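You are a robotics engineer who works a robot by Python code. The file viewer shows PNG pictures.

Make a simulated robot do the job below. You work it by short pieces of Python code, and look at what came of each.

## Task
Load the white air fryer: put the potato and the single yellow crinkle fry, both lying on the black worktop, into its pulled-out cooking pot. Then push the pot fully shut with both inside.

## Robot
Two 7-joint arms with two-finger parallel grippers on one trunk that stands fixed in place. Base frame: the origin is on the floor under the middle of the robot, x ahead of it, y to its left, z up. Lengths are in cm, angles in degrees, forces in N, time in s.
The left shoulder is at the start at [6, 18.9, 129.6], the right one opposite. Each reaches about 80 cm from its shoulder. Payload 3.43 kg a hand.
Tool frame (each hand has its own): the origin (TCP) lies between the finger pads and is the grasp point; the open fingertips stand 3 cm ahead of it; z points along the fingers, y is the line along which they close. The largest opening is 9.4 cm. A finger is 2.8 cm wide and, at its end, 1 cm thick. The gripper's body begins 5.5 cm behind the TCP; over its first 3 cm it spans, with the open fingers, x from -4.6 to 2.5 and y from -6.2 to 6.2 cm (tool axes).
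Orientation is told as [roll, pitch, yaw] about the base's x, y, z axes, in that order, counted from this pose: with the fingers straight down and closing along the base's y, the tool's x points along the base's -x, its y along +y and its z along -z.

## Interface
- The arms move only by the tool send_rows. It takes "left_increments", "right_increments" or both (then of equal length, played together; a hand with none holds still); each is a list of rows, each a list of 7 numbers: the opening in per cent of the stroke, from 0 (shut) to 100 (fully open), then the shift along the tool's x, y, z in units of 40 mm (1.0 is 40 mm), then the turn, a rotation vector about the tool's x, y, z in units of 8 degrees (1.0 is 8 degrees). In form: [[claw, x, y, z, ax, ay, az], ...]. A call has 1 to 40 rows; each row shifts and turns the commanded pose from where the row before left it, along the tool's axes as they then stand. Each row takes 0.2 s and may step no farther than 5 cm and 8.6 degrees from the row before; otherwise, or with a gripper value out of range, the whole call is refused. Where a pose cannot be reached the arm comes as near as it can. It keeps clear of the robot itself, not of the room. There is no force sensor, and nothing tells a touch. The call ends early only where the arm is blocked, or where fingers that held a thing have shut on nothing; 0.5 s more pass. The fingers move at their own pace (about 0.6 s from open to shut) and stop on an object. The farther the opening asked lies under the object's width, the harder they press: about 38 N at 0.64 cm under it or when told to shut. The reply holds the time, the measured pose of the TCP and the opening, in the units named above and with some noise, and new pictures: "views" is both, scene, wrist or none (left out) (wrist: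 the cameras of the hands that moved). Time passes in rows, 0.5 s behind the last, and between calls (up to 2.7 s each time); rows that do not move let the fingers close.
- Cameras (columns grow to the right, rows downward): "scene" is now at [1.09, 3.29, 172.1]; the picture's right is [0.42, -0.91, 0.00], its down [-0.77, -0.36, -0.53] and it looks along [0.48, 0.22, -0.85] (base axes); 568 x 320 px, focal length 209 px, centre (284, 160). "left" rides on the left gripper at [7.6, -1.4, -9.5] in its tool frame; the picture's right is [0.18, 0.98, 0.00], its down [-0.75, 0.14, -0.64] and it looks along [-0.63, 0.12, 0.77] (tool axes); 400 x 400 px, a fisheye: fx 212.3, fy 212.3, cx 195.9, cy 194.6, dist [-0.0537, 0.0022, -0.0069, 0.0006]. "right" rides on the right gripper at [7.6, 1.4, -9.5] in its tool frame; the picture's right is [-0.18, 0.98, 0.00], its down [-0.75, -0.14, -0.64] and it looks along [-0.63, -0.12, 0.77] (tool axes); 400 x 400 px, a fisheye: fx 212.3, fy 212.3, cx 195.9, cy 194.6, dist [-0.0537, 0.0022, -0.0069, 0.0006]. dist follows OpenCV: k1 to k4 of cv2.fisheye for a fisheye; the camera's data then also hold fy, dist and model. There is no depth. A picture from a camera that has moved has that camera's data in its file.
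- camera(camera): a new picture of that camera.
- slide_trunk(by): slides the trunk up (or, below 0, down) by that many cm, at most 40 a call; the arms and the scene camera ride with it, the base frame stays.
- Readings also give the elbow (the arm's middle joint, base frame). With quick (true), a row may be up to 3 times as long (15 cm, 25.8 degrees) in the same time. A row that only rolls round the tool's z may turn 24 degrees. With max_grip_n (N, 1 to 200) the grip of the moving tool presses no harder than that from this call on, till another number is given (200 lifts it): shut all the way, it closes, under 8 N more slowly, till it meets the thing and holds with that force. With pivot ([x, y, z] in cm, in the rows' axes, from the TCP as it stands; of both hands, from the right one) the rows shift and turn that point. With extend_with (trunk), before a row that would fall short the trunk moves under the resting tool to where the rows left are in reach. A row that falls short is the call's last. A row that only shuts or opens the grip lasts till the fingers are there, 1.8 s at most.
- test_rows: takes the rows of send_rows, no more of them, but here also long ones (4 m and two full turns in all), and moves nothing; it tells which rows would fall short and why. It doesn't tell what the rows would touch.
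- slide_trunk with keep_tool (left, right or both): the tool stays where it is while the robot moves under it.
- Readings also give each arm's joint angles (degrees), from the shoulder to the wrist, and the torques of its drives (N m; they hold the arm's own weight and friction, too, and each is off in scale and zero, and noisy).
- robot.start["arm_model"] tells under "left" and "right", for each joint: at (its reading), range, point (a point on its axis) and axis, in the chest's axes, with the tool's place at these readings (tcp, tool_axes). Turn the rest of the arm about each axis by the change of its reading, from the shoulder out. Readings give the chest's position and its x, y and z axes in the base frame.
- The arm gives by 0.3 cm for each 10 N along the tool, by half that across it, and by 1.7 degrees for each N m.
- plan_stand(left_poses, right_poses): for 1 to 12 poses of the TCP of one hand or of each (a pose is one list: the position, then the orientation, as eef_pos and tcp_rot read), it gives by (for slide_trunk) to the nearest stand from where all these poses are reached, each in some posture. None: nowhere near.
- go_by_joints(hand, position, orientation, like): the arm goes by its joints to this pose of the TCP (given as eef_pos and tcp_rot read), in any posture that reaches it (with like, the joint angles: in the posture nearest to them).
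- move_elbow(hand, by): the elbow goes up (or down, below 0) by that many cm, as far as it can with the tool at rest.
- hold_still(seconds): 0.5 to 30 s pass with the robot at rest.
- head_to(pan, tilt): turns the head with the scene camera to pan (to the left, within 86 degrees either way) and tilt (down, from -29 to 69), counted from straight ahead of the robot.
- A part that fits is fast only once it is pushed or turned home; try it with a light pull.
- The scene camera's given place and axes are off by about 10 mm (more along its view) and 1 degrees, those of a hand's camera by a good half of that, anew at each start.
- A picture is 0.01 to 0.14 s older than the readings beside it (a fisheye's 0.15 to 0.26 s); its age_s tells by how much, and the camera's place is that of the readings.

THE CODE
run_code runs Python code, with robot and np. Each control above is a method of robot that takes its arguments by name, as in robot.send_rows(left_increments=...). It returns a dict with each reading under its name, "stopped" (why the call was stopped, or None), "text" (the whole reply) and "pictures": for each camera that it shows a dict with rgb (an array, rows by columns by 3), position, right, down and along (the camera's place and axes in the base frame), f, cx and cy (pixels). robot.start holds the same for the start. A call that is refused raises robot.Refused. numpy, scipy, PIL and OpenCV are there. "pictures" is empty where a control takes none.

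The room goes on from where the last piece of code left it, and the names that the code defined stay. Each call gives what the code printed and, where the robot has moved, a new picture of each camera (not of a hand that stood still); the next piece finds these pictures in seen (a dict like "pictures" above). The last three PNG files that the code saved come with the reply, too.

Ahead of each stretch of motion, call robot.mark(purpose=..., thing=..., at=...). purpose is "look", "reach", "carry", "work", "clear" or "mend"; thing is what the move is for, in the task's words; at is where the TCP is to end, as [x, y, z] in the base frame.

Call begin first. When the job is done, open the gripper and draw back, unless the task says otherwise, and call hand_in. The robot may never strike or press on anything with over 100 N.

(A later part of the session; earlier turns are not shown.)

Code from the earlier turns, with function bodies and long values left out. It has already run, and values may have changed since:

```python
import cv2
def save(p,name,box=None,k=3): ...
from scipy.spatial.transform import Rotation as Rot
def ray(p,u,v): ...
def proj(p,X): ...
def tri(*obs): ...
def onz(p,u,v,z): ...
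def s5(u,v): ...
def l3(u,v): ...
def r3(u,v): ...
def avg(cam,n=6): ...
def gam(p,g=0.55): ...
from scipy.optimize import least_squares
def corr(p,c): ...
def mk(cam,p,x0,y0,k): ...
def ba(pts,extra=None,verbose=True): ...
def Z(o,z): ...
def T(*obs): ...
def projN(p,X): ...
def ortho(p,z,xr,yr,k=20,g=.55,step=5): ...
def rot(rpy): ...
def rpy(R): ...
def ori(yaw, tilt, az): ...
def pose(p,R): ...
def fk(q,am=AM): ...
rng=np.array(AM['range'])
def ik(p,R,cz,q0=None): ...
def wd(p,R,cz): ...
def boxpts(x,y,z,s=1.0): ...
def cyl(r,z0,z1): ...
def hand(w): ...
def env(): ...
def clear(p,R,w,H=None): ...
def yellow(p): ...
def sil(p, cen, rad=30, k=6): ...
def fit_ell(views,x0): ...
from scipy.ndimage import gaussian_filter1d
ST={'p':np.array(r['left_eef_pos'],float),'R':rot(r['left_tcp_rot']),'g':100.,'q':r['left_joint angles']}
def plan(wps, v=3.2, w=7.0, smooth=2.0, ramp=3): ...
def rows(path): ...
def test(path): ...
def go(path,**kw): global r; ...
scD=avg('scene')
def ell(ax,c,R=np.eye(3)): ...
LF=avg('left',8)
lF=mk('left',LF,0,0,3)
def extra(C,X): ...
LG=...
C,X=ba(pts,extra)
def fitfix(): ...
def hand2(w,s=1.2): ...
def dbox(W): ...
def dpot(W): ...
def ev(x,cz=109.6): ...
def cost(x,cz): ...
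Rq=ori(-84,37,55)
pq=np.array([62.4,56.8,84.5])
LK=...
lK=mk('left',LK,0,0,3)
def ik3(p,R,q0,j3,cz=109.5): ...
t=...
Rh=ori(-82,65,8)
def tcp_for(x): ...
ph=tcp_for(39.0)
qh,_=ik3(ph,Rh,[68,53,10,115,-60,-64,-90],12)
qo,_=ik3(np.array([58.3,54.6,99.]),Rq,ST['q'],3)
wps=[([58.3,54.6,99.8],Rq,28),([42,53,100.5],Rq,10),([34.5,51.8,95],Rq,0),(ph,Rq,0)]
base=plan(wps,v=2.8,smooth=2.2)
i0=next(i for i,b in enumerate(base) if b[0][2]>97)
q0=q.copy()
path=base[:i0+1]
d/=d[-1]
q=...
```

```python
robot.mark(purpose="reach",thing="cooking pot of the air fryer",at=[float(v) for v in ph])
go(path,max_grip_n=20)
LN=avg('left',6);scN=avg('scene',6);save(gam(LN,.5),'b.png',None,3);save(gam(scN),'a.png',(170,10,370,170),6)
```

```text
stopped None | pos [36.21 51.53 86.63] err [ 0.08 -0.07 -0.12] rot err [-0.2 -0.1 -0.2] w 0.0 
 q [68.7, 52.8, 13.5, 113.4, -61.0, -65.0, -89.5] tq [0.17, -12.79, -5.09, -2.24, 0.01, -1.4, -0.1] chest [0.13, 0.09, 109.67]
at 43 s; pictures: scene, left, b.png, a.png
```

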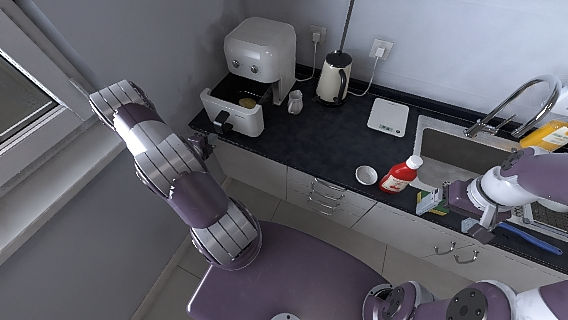

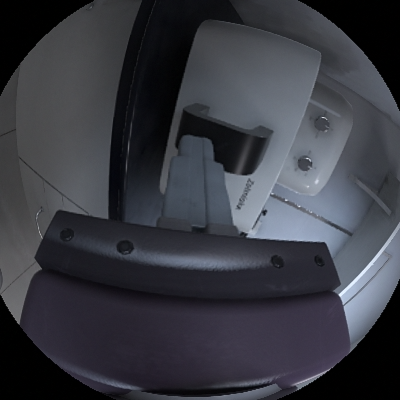

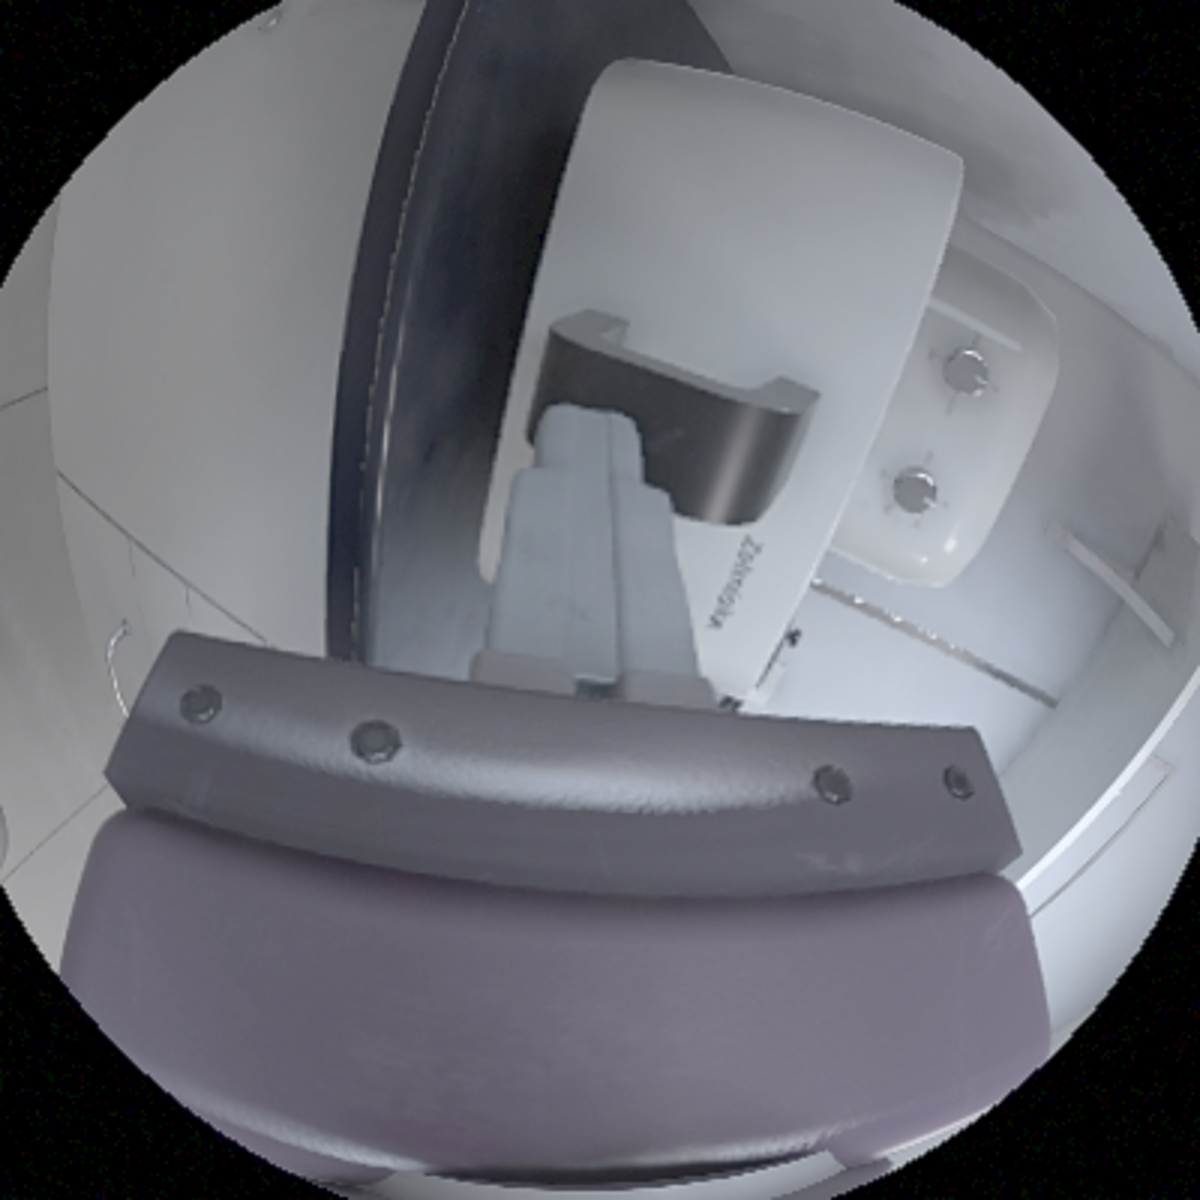

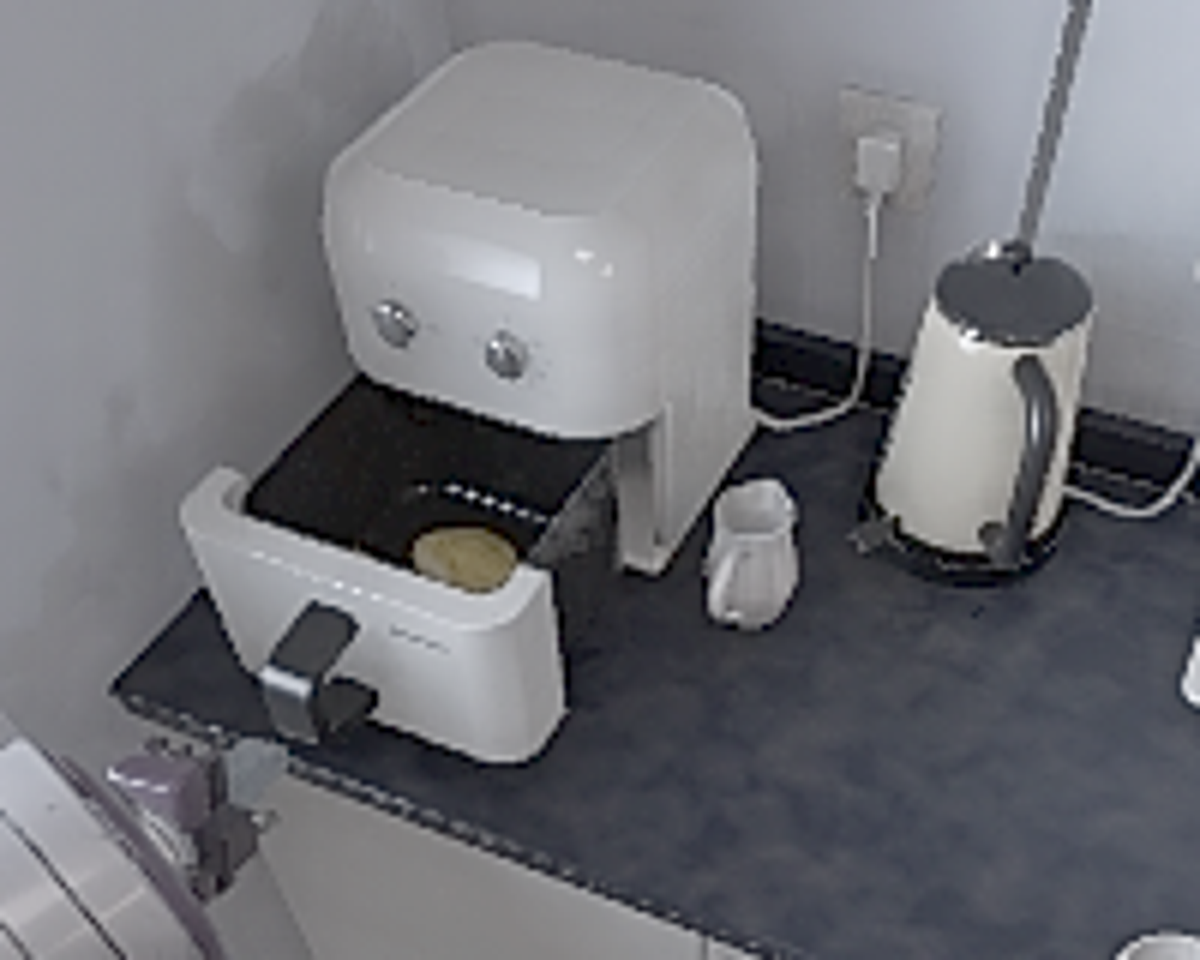

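```python
LNc=corr(LN,C['left'])
def onp(p,u,v,ax,val):
    o,d=ray(p,u/3-.5,v/3-.5);return (o+d*(val-o[ax])/d[ax]).round(2)
for uv in [(550,330),(590,350),(660,378),(745,405),(790,413),(820,393),(590,309),(630,318),(778,377)]: print(uv,onp(LNc,*uv,1,53.8))
print('right edge',onp(LNc,700,519,0,42.45))
lN=mk('left',LN,0,0,3)
print('knobL',T(lN(966,372),lF(918,304),lK(845,500)))
print('0 mark',T(lF(1007,327),lK(937,523)),'120',T(lF(920,400),lK(847,600)),'200',T(lF(947,235),lK(881,422)))
print('pot top front edge',onp(LNc,885,410,2,92.6),Z(lK(130,470),92.6),Z(lF(197,400),92.6),'inner corner',T(lF(492,2),lK(438,140)))
```

```text
(550, 330) [43.85 53.8  81.71]
(590, 350) [42.86 53.8  83.49]
(660, 378) [42.43 53.8  85.74]
(745, 405) [43.13 53.8  88.02]
(790, 413) [44.53 53.8  89.2 ]
(820, 393) [50.57 53.8  89.87]
(590, 309) [50.4  53.8  80.25]
(630, 318) [51.35 53.8  81.67]
(778, 377) [50.12 53.8  88.19]
right edge [42.45 50.46 88.01]
knobL (array([67.82, 56.74, 98.55]), [0.1, 0.09, 0.02])
0 mark (array([ 68.59,  56.66, 101.32]), [0.04, 0.04]) 120 (array([68.13, 53.91, 99.06]), [0.08, 0.08]) 200 (array([68.76, 59.27, 98.65]), [0.08, 0.08])
pot top front edge [52.   54.08 92.6 ] [49.01 54.82 92.6 ] [49.02 51.42 92.6 ] inner corner (array([57.25, 70.94, 82.08]), [0.21, 0.21])
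at 43 s; pictures: none, as the robot has not moved
```

```python
def tcp_for(x): return np.array([x,52.05,84.7])-3.2*Rh[:,2]
robot.mark(purpose="work",thing="cooking pot of the air fryer",at=[float(v) for v in tcp_for(61.5)])
path=plan([(tcp_for(41),Rh,0),(tcp_for(60.3),Rh,0)],v=1.3,ramp=3,smooth=.5)
go(path)
LO=avg('left',6);scO=avg('scene',6);save(gam(LO,.6),'b.png',None,3);save(gam(scO),'a.png',(170,10,370,170),6)
```

```text
stopped None | pos [57.12 51.52 86.11] err [-0.31 -0.13  0.06] rot err [-0.1  0.1 -0.1] w 0.0 
 q [42.4, 65.2, 5.1, 86.4, -44.8, -46.8, -72.0] tq [-0.92, -16.4, -7.35, -4.99, 0.24, -1.85, -0.08] chest [0.13, 0.16, 109.45]
at 48 s; pictures: scene, left, b.png, a.png
```

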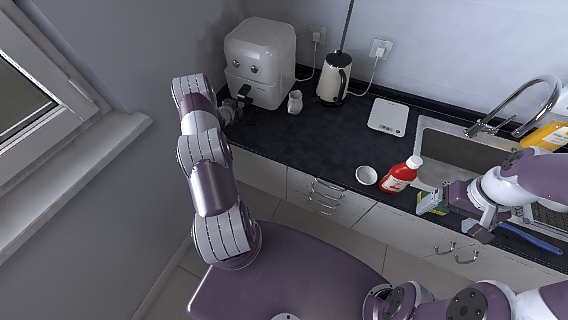

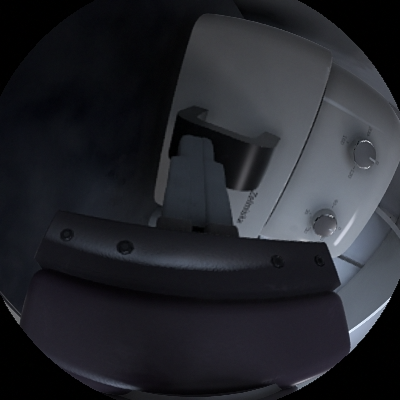

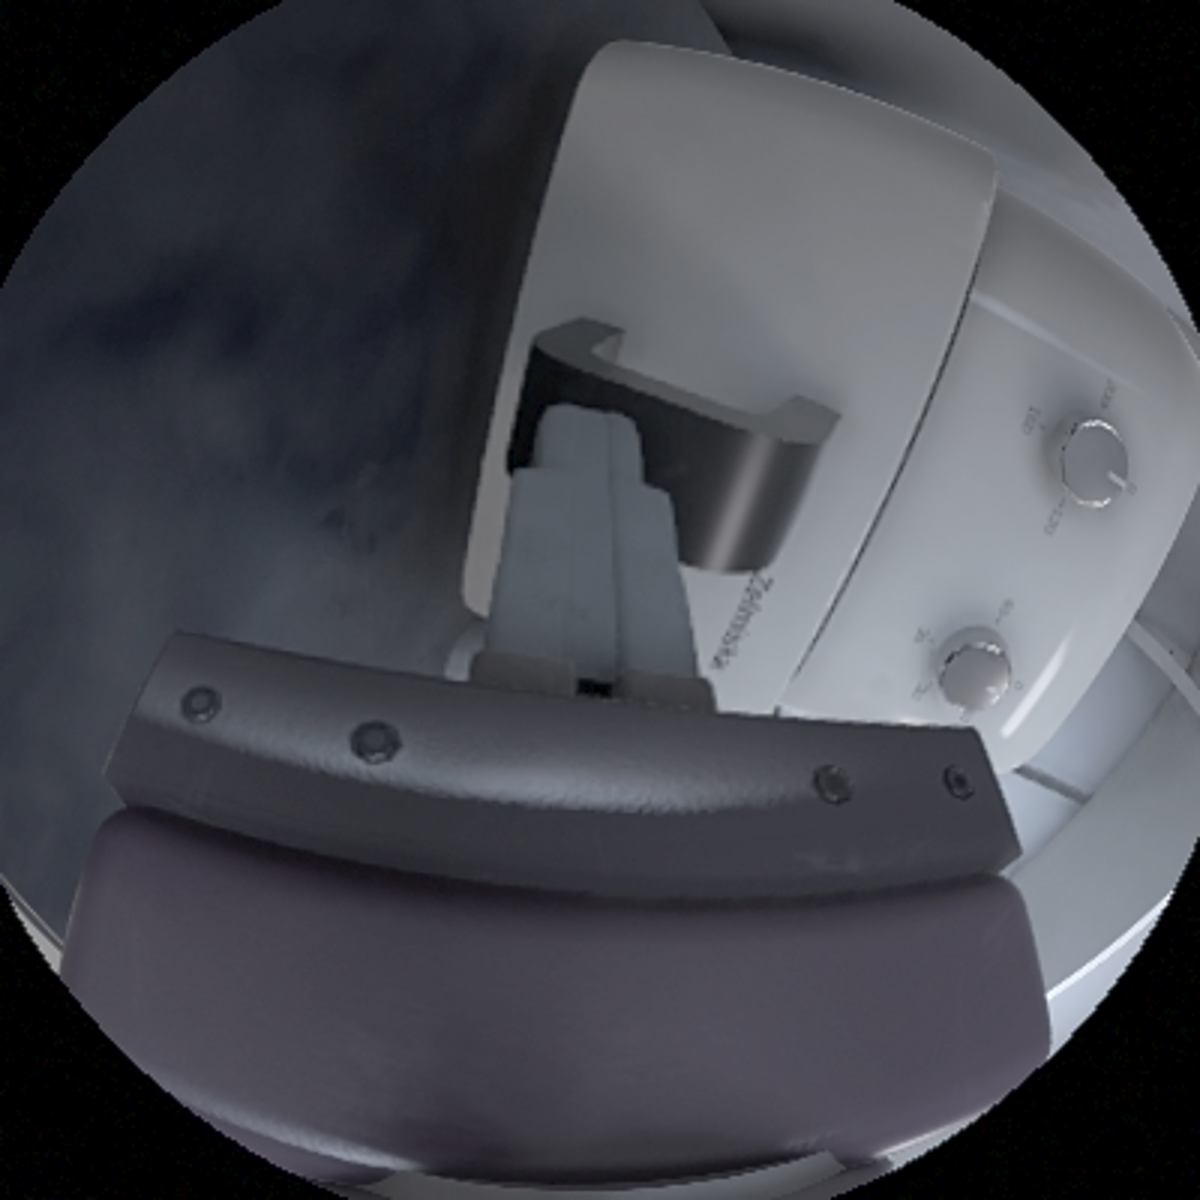

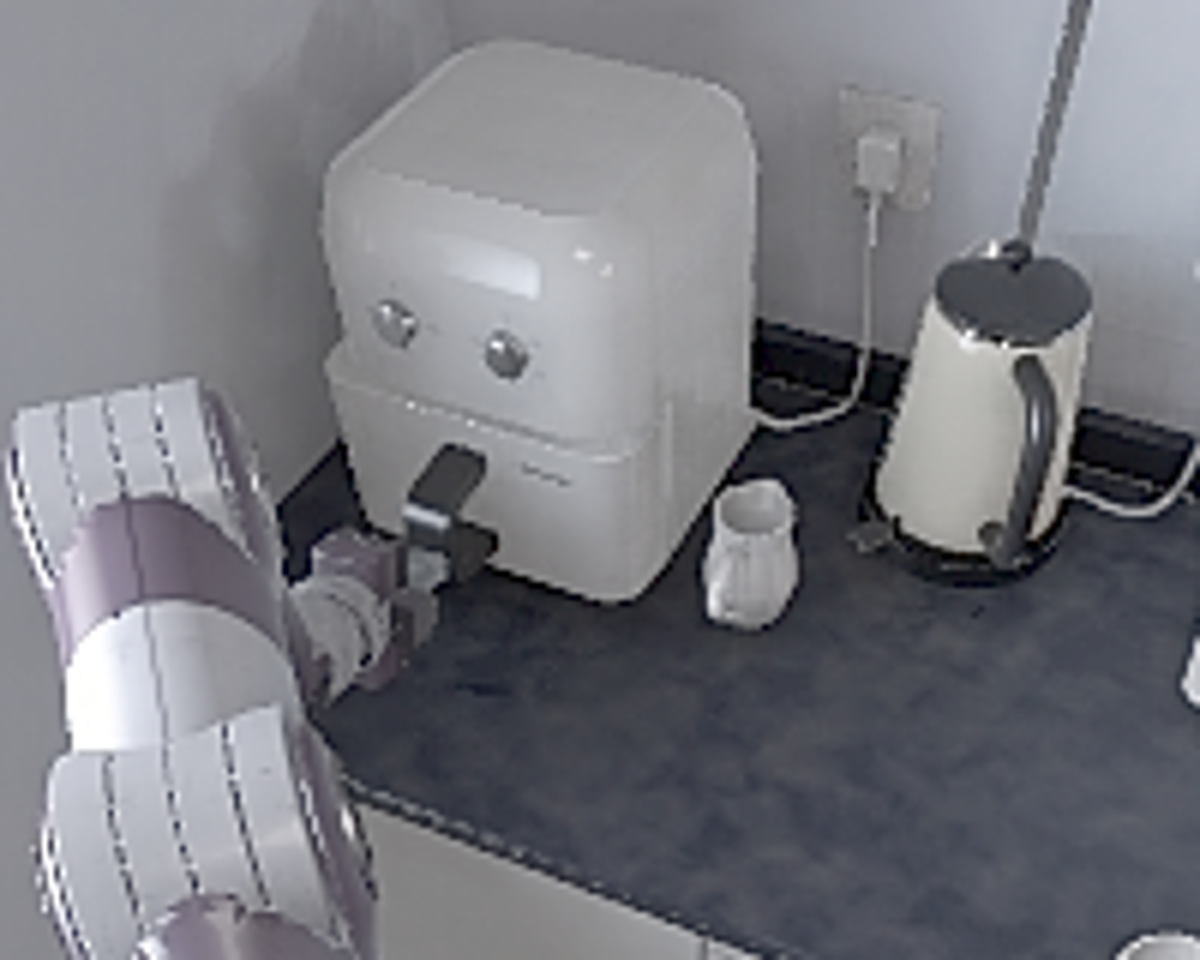

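```python
sO=mk('scene',scO,170,10,6);sN=mk('scene',scN,170,10,6)
print('logo',Z(sN(419,640),89.5),Z(sO(546,476),89.5))
print('edge',Z(sN(350,586),92.6),Z(sO(500,440),92.6),Z(sN(500,421),92.9))
save(np.hstack([ortho(corr(p,C['scene']),92.7,(44,80),(32,68),20,.6,2) for p in (scN,scO)]),'a.png',k=1)
```

```text
logo [48.81 45.2  89.5 ] [67.31 45.16 89.5 ]
edge [48.76 49.87 92.6 ] [66.14 48.02 92.6 ] [67.68 48.89 92.9 ]
at 48 s; pictures: a.png
```

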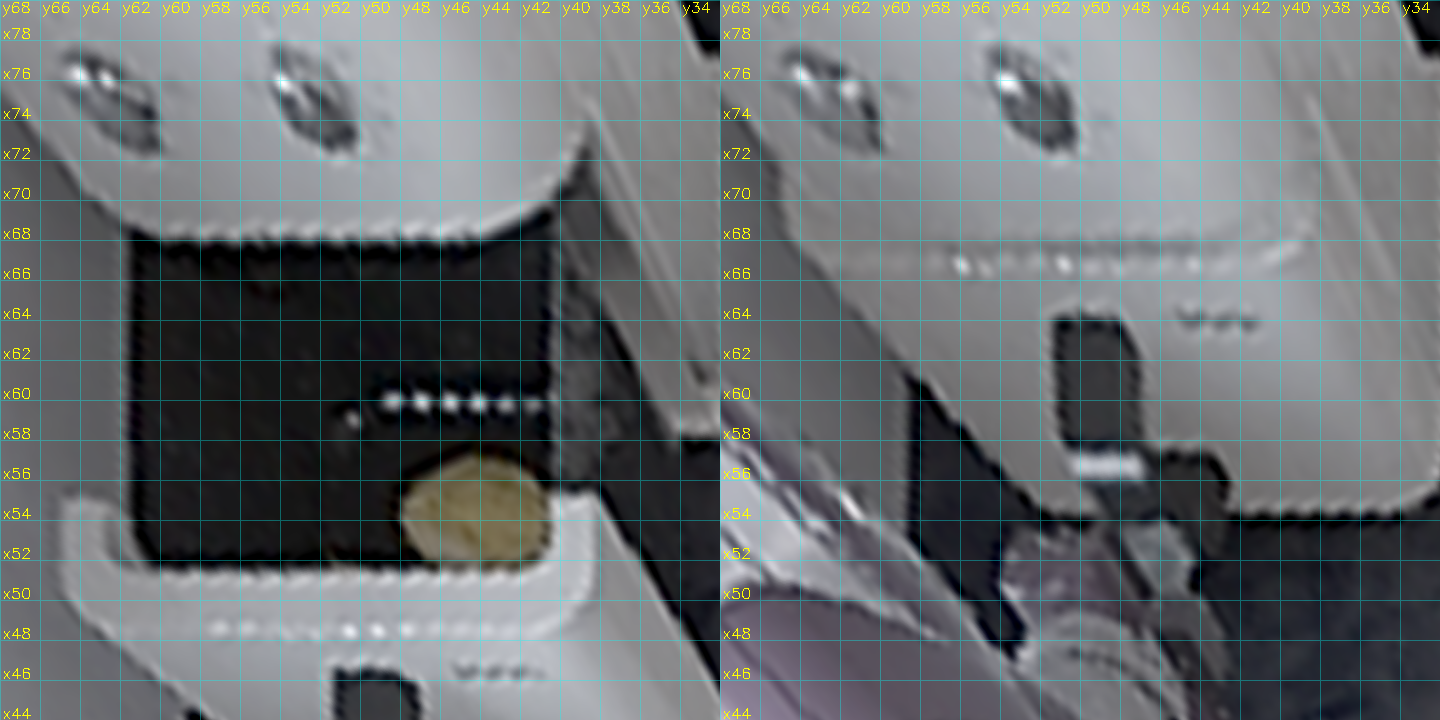

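```python
go(plan([(tcp_for(62.1),Rh,0)],v=.5,ramp=1))
LP=avg('left',6);scP=avg('scene',6);save(gam(LP,.6),'b.png',None,3);save(gam(scP),'a.png',(170,10,370,170),6)
save(np.hstack([ortho(corr(p,C['scene']),92.7,(44,80),(32,68),20,.6,2) for p in (scO,scP)]),'c.png',k=1)
```

```text
stopped None | pos [58.41 51.52 86.11] err [-0.82 -0.13  0.06] rot err [-0.2  0.3 -0.2] w 0.0 
 q [41.3, 66.9, 4.0, 83.4, -45.3, -44.6, -69.9] tq [-5.16, -18.26, -9.95, -8.96, 0.32, -3.03, 0.12] chest [-0.06, 0.15, 109.57]
at 50 s; pictures: scene, left, b.png, a.png, c.png
```

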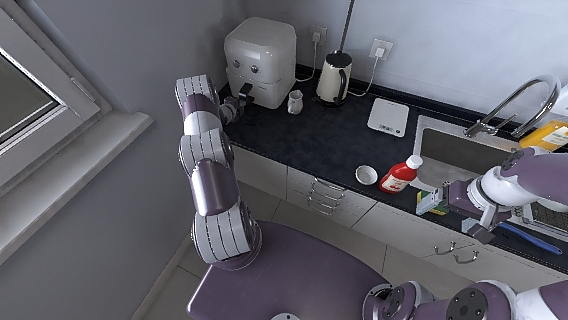

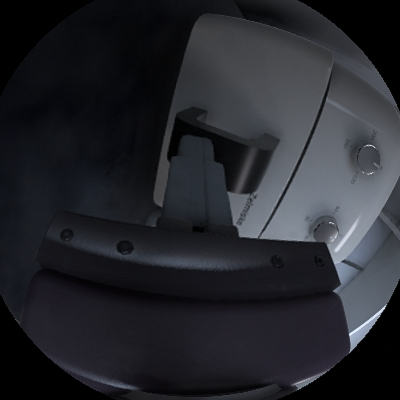

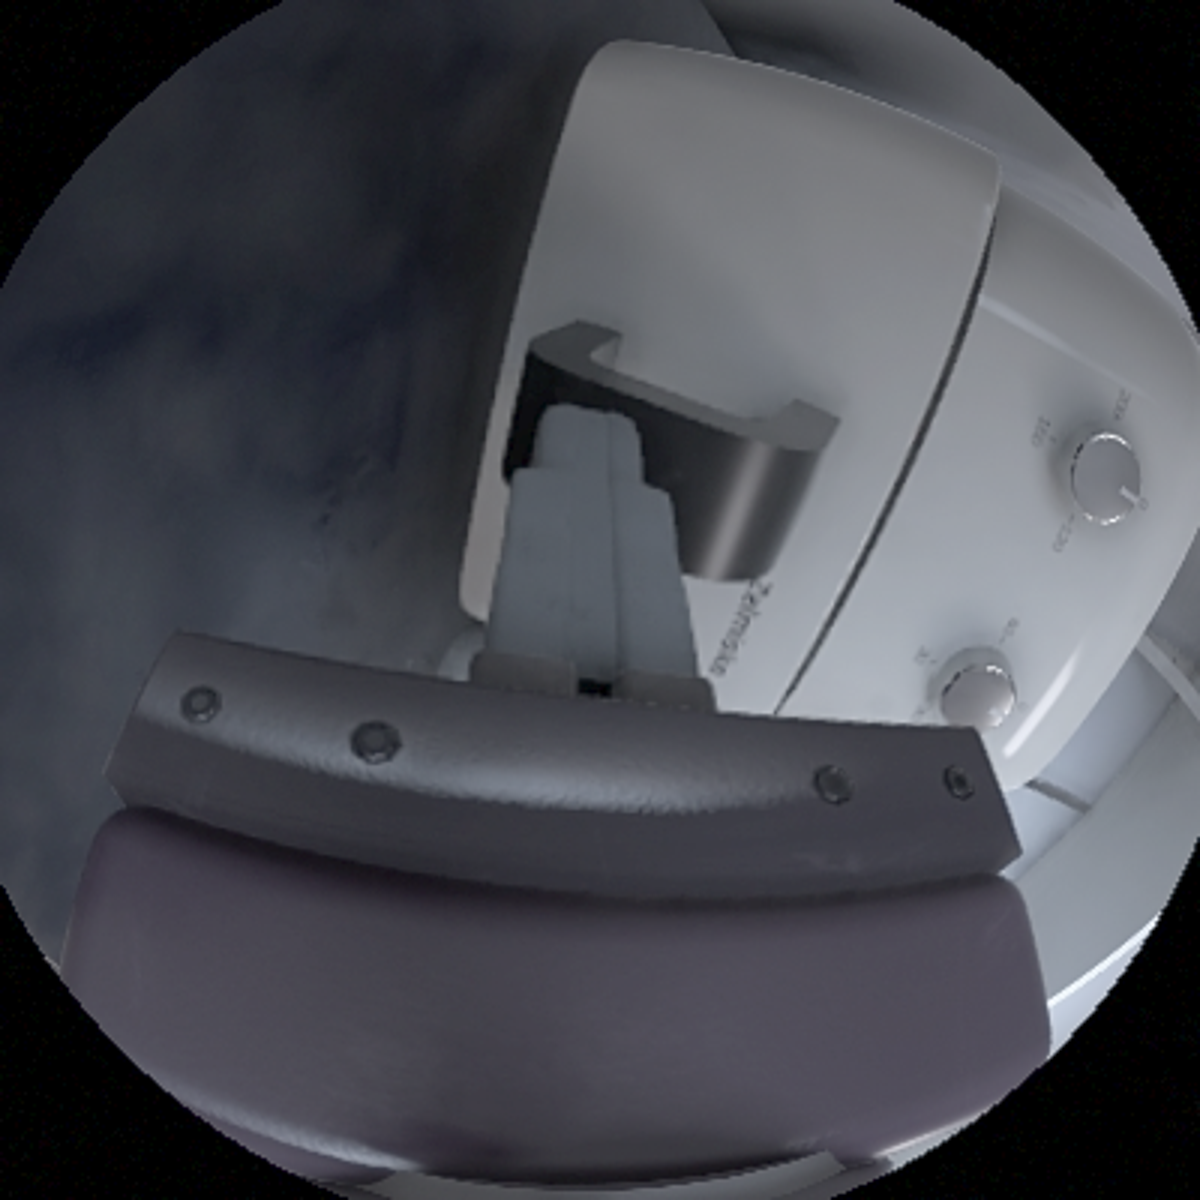

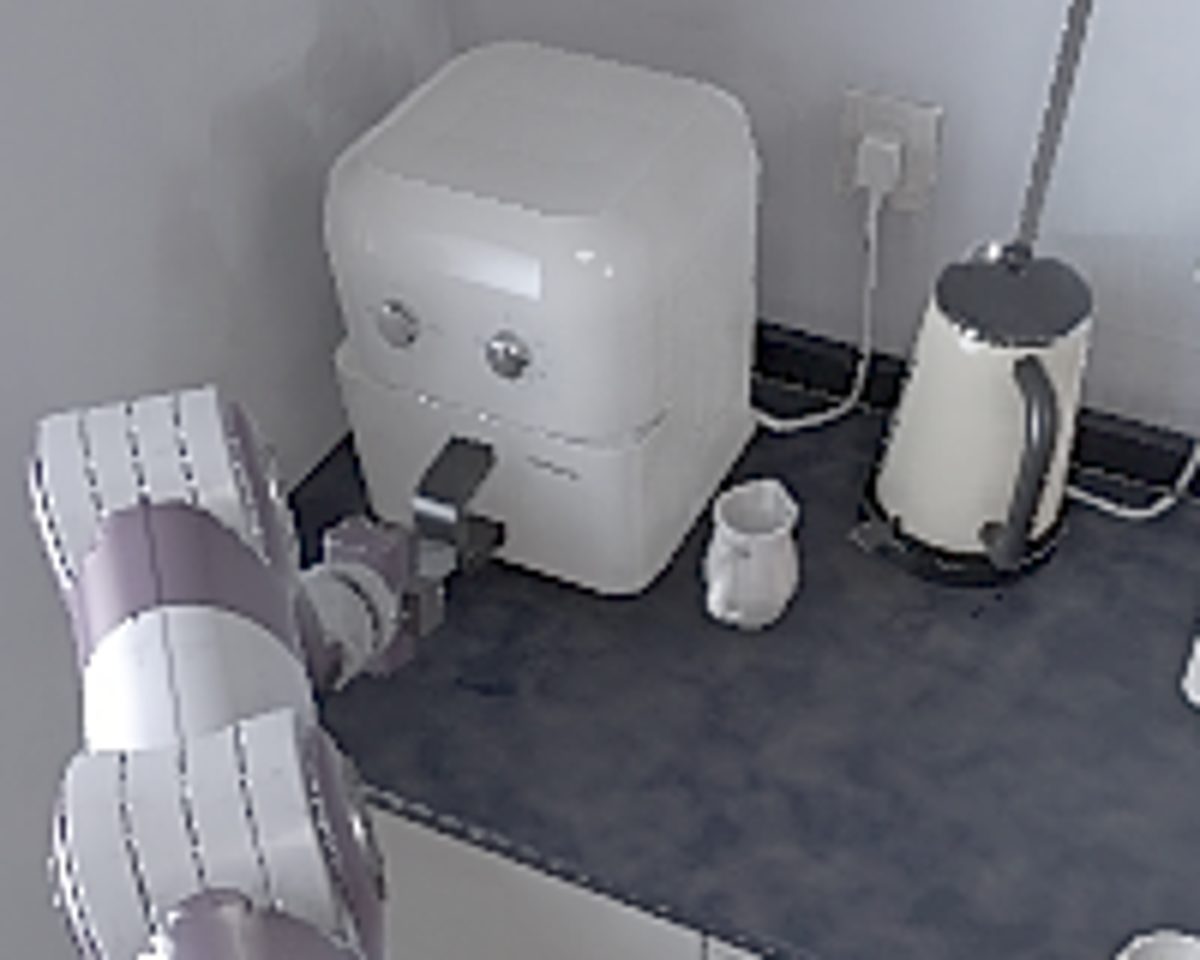

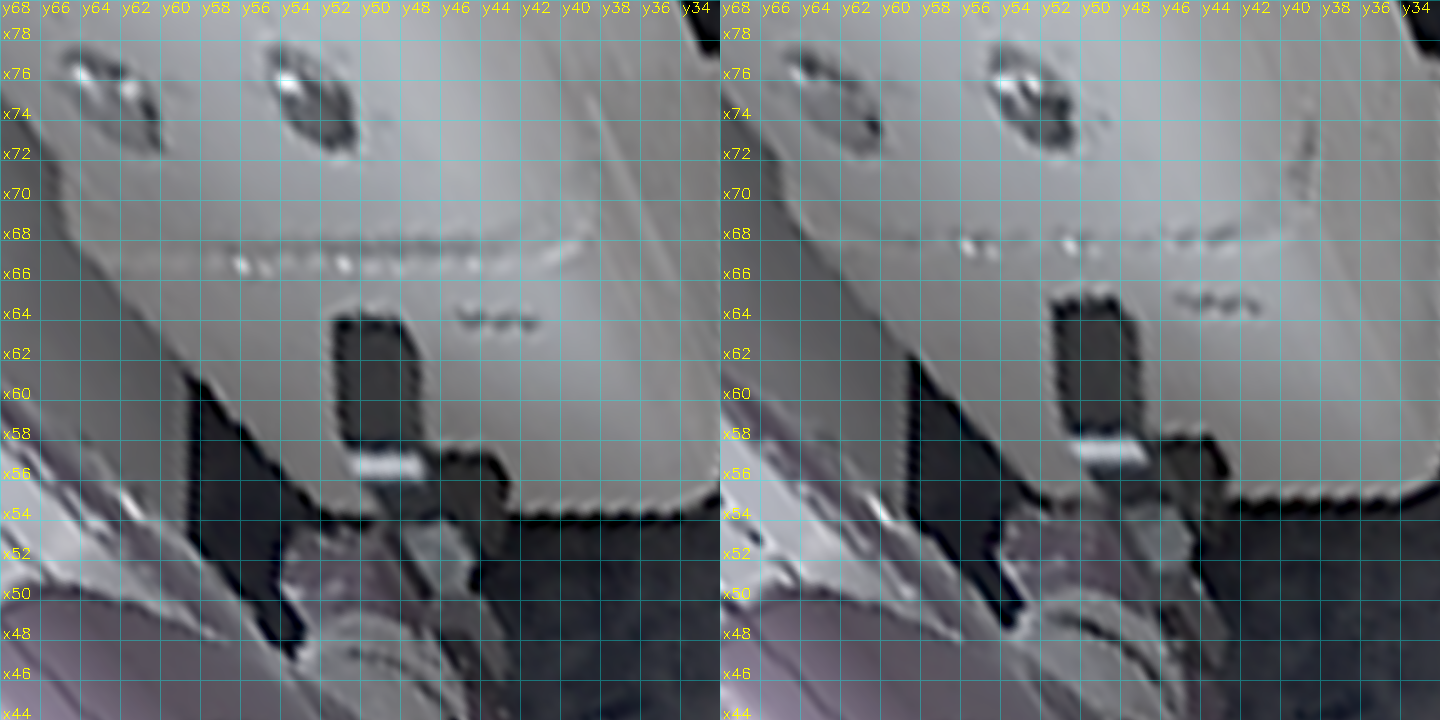

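```python
LPc=corr(LP,C['left']);LOc=corr(LO,C['left']);LFc=corr(LF,C['left']);LKc=corr(LK,C['left'])
def xz(p,u,v):
    o,d=ray(p,u/3-.5,v/3-.5);return o[[0,2]],d[[0,2]]/np.linalg.norm(d[[0,2]])
def meet(*rs):
    A=np.zeros((2,2));b=np.zeros(2)
    for o,d in rs: M=np.eye(2)-np.outer(d,d);A+=M;b+=M@o
    return np.linalg.solve(A,b).round(2)
print('head lower edge',meet(xz(LFc,800,335),xz(LPc,905,482)),meet(xz(LKc,735,480),xz(LPc,905,482)),meet(xz(corr(LG,C['left']),1115,560),xz(LFc,800,335)))
print('pot top edge (open)',meet(xz(LFc,197,400),xz(LNc,885,410)),meet(xz(LKc,130,470),xz(LNc,885,410)))
def front(p,x,k=20):
    ys=np.arange(66,38,-1/k);zs=np.arange(94,76,-1/k);Y,Zz=np.meshgrid(ys,zs);u,v=projN(p,np.stack([np.full_like(Y,x),Y,Zz],-1))
    return cv2.remap(gam(p,.5),u.astype('f'),v.astype('f'),cv2.INTER_CUBIC)
def edges(p,x):
    im=front(p,x).mean(2)[:,140:200].mean(1);g=np.gradient(gaussian_filter1d(im,1.5))
    top=np.argmax(np.abs(g[:60])) if x<60 else np.argmax(g[:60]);bot=300+np.argmin(g[300:]);return round(94-top/20,2),round(94-bot/20,2)
print(edges(LNc,48.9))
for x in (67.5,68,68.5,69): print(x,edges(LPc,x))
save(np.vstack([front(LNc,48.9),front(LPc,68.4)]),'b.png',k=1.5)
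save(np.hstack([np.clip((p['rgb'][60:120,255:305].astype(float)-50)*3,0,255).astype('u1') for p in (scN,scO,scP)]),'a.png',k=10)
```

```text
head lower edge [68.4 92.7] [68.63 92.74] [68.23 92.89]
pot top edge (open) [48.93 92.24] [48.93 92.24]
(np.float64(92.3), np.float64(78.3))
67.5 (np.float64(92.25), np.float64(78.9))
68 (np.float64(92.35), np.float64(78.65))
68.5 (np.float64(92.45), np.float64(78.35))
69 (np.float64(92.5), np.float64(78.1))
at 50 s; pictures: b.png, a.png
```

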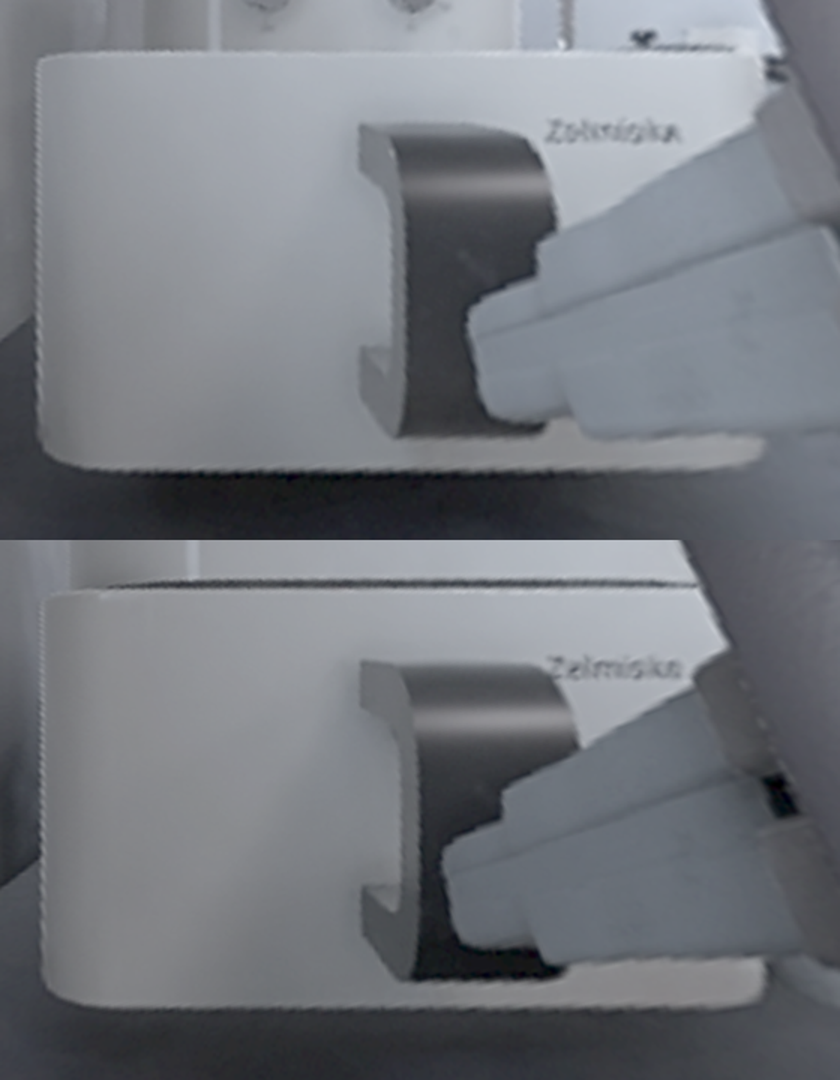

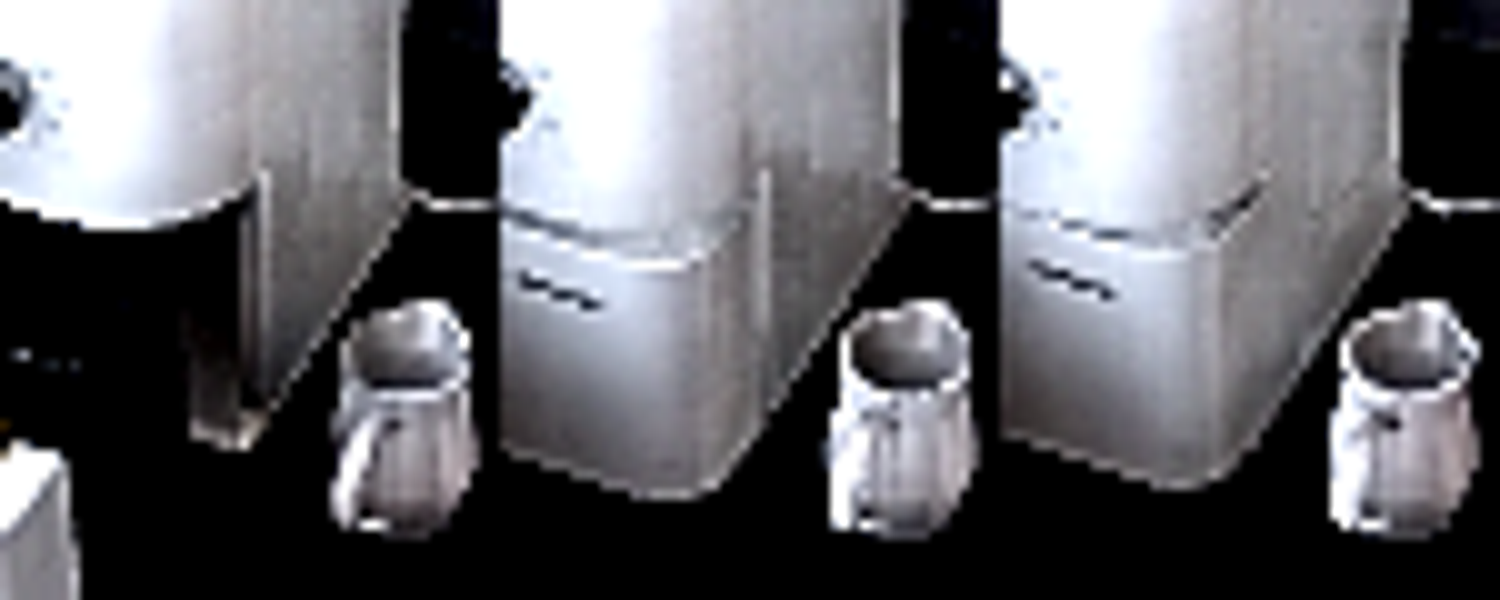

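```python
pe=np.array([42.,50.,93.])
robot.mark(purpose="clear",thing="cooking pot of the air fryer",at=[float(v) for v in pe])
go(plan([(tcp_for(57.5)+[0,0,.8],Rh,0),(pe,Rh,100)],v=2.5,ramp=3,smooth=1.5))
LQ=avg('left',6);scQ=avg('scene',6)
LQc=corr(LQ,C['left'])
for x in (68,68.4,68.8): print(x,edges(LQc,x))
save(gam(scQ),'a.png',(180,10,420,200),5)
save(np.hstack([ortho(corr(p,C['scene']),92.7,(50,80),(32,68),20,.6,2) for p in (scP,scQ)]),'c.png',k=1)
```

```text
stopped None | pos [42.02 49.88 93.1 ] err [ 0.02 -0.12  0.1 ] rot err [-0.1  0.1  0.3] w 9.4 
 q [58.1, 40.4, 14.5, 115.3, -53.9, -58.9, -81.3] tq [0.75, -12.17, -5.58, -3.26, -0.03, -1.48, -0.04] chest [-0.06, 0.16, 109.57]
68 (np.float64(92.55), np.float64(78.65))
68.4 (np.float64(92.55), np.float64(78.45))
68.8 (np.float64(92.5), np.float64(78.25))
at 52 s; pictures: scene, left, a.png, c.png
```

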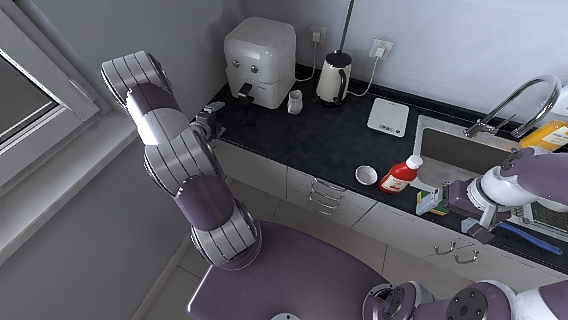

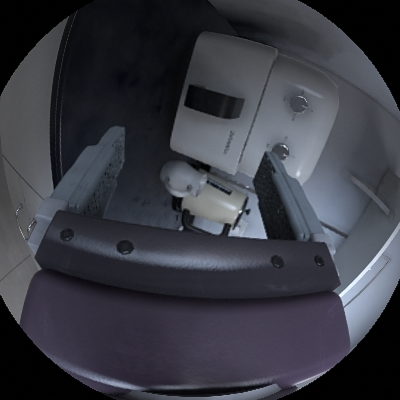

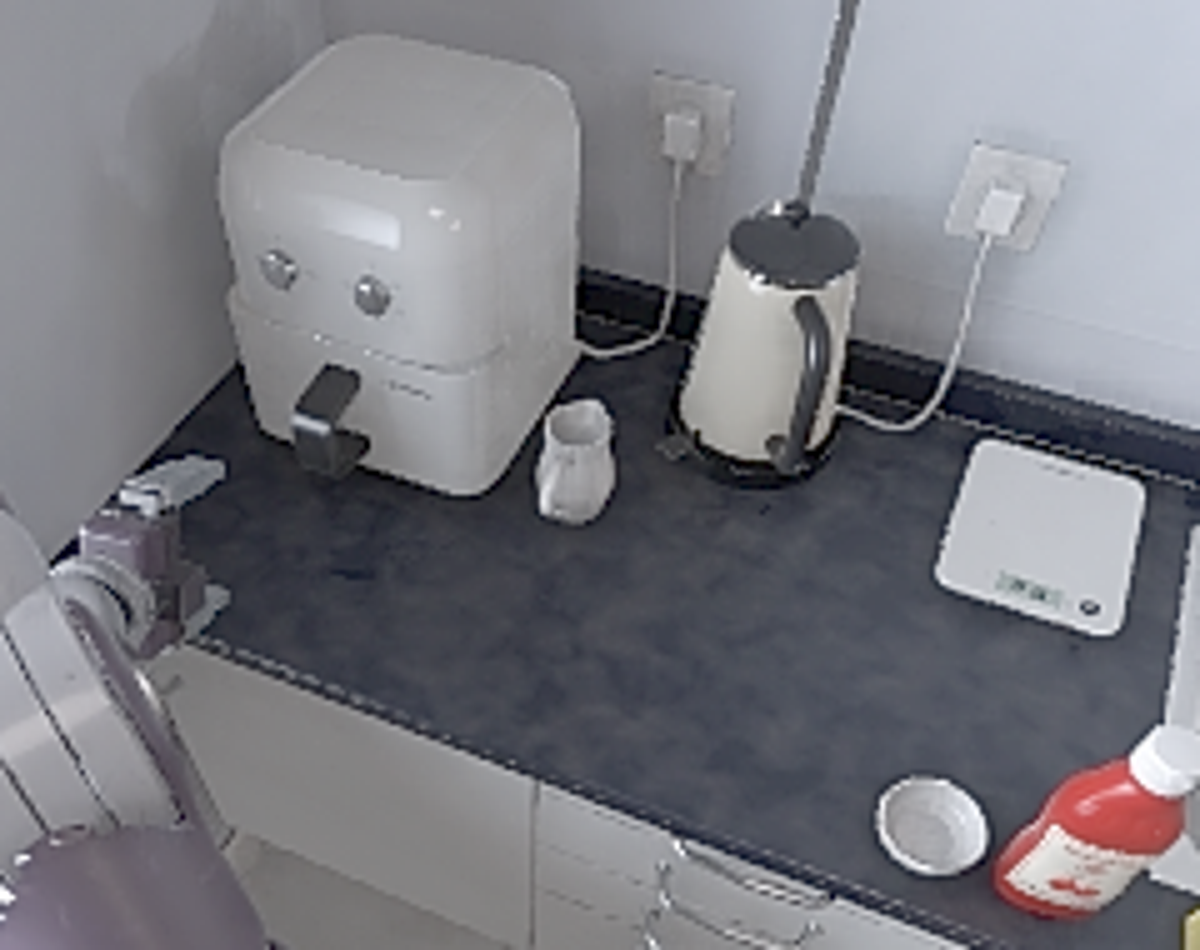

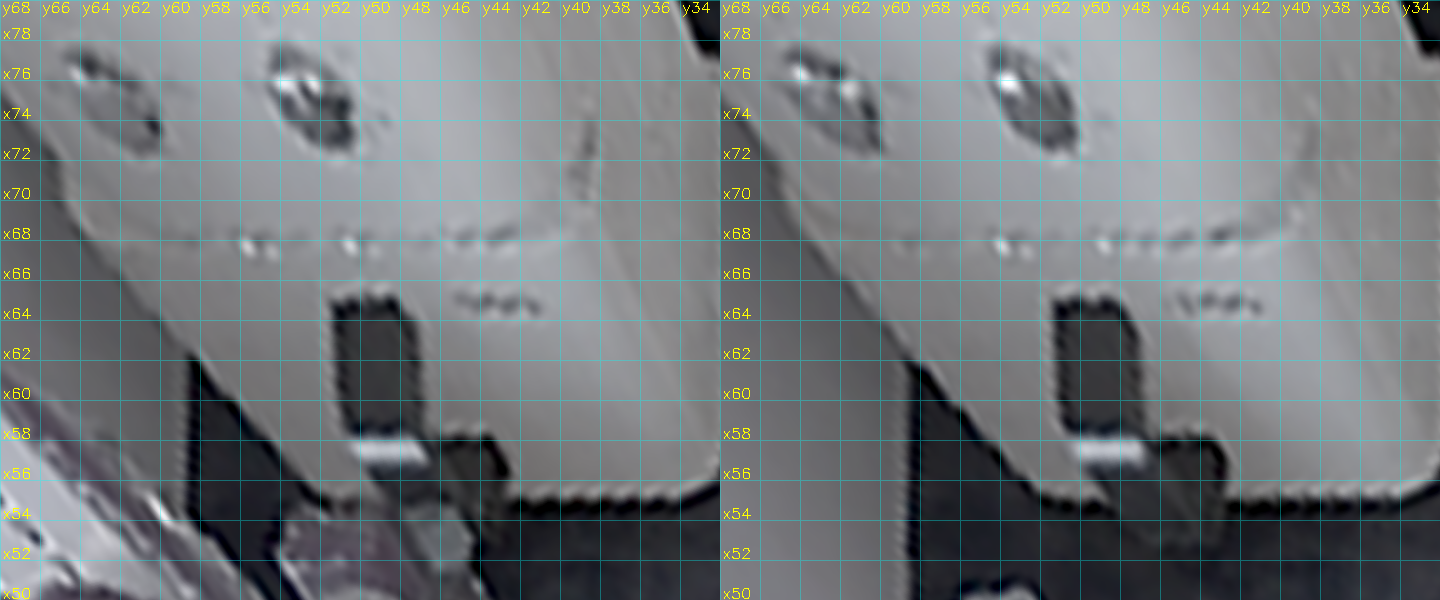

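Request:
hand_in()

```text
Handed in.
```

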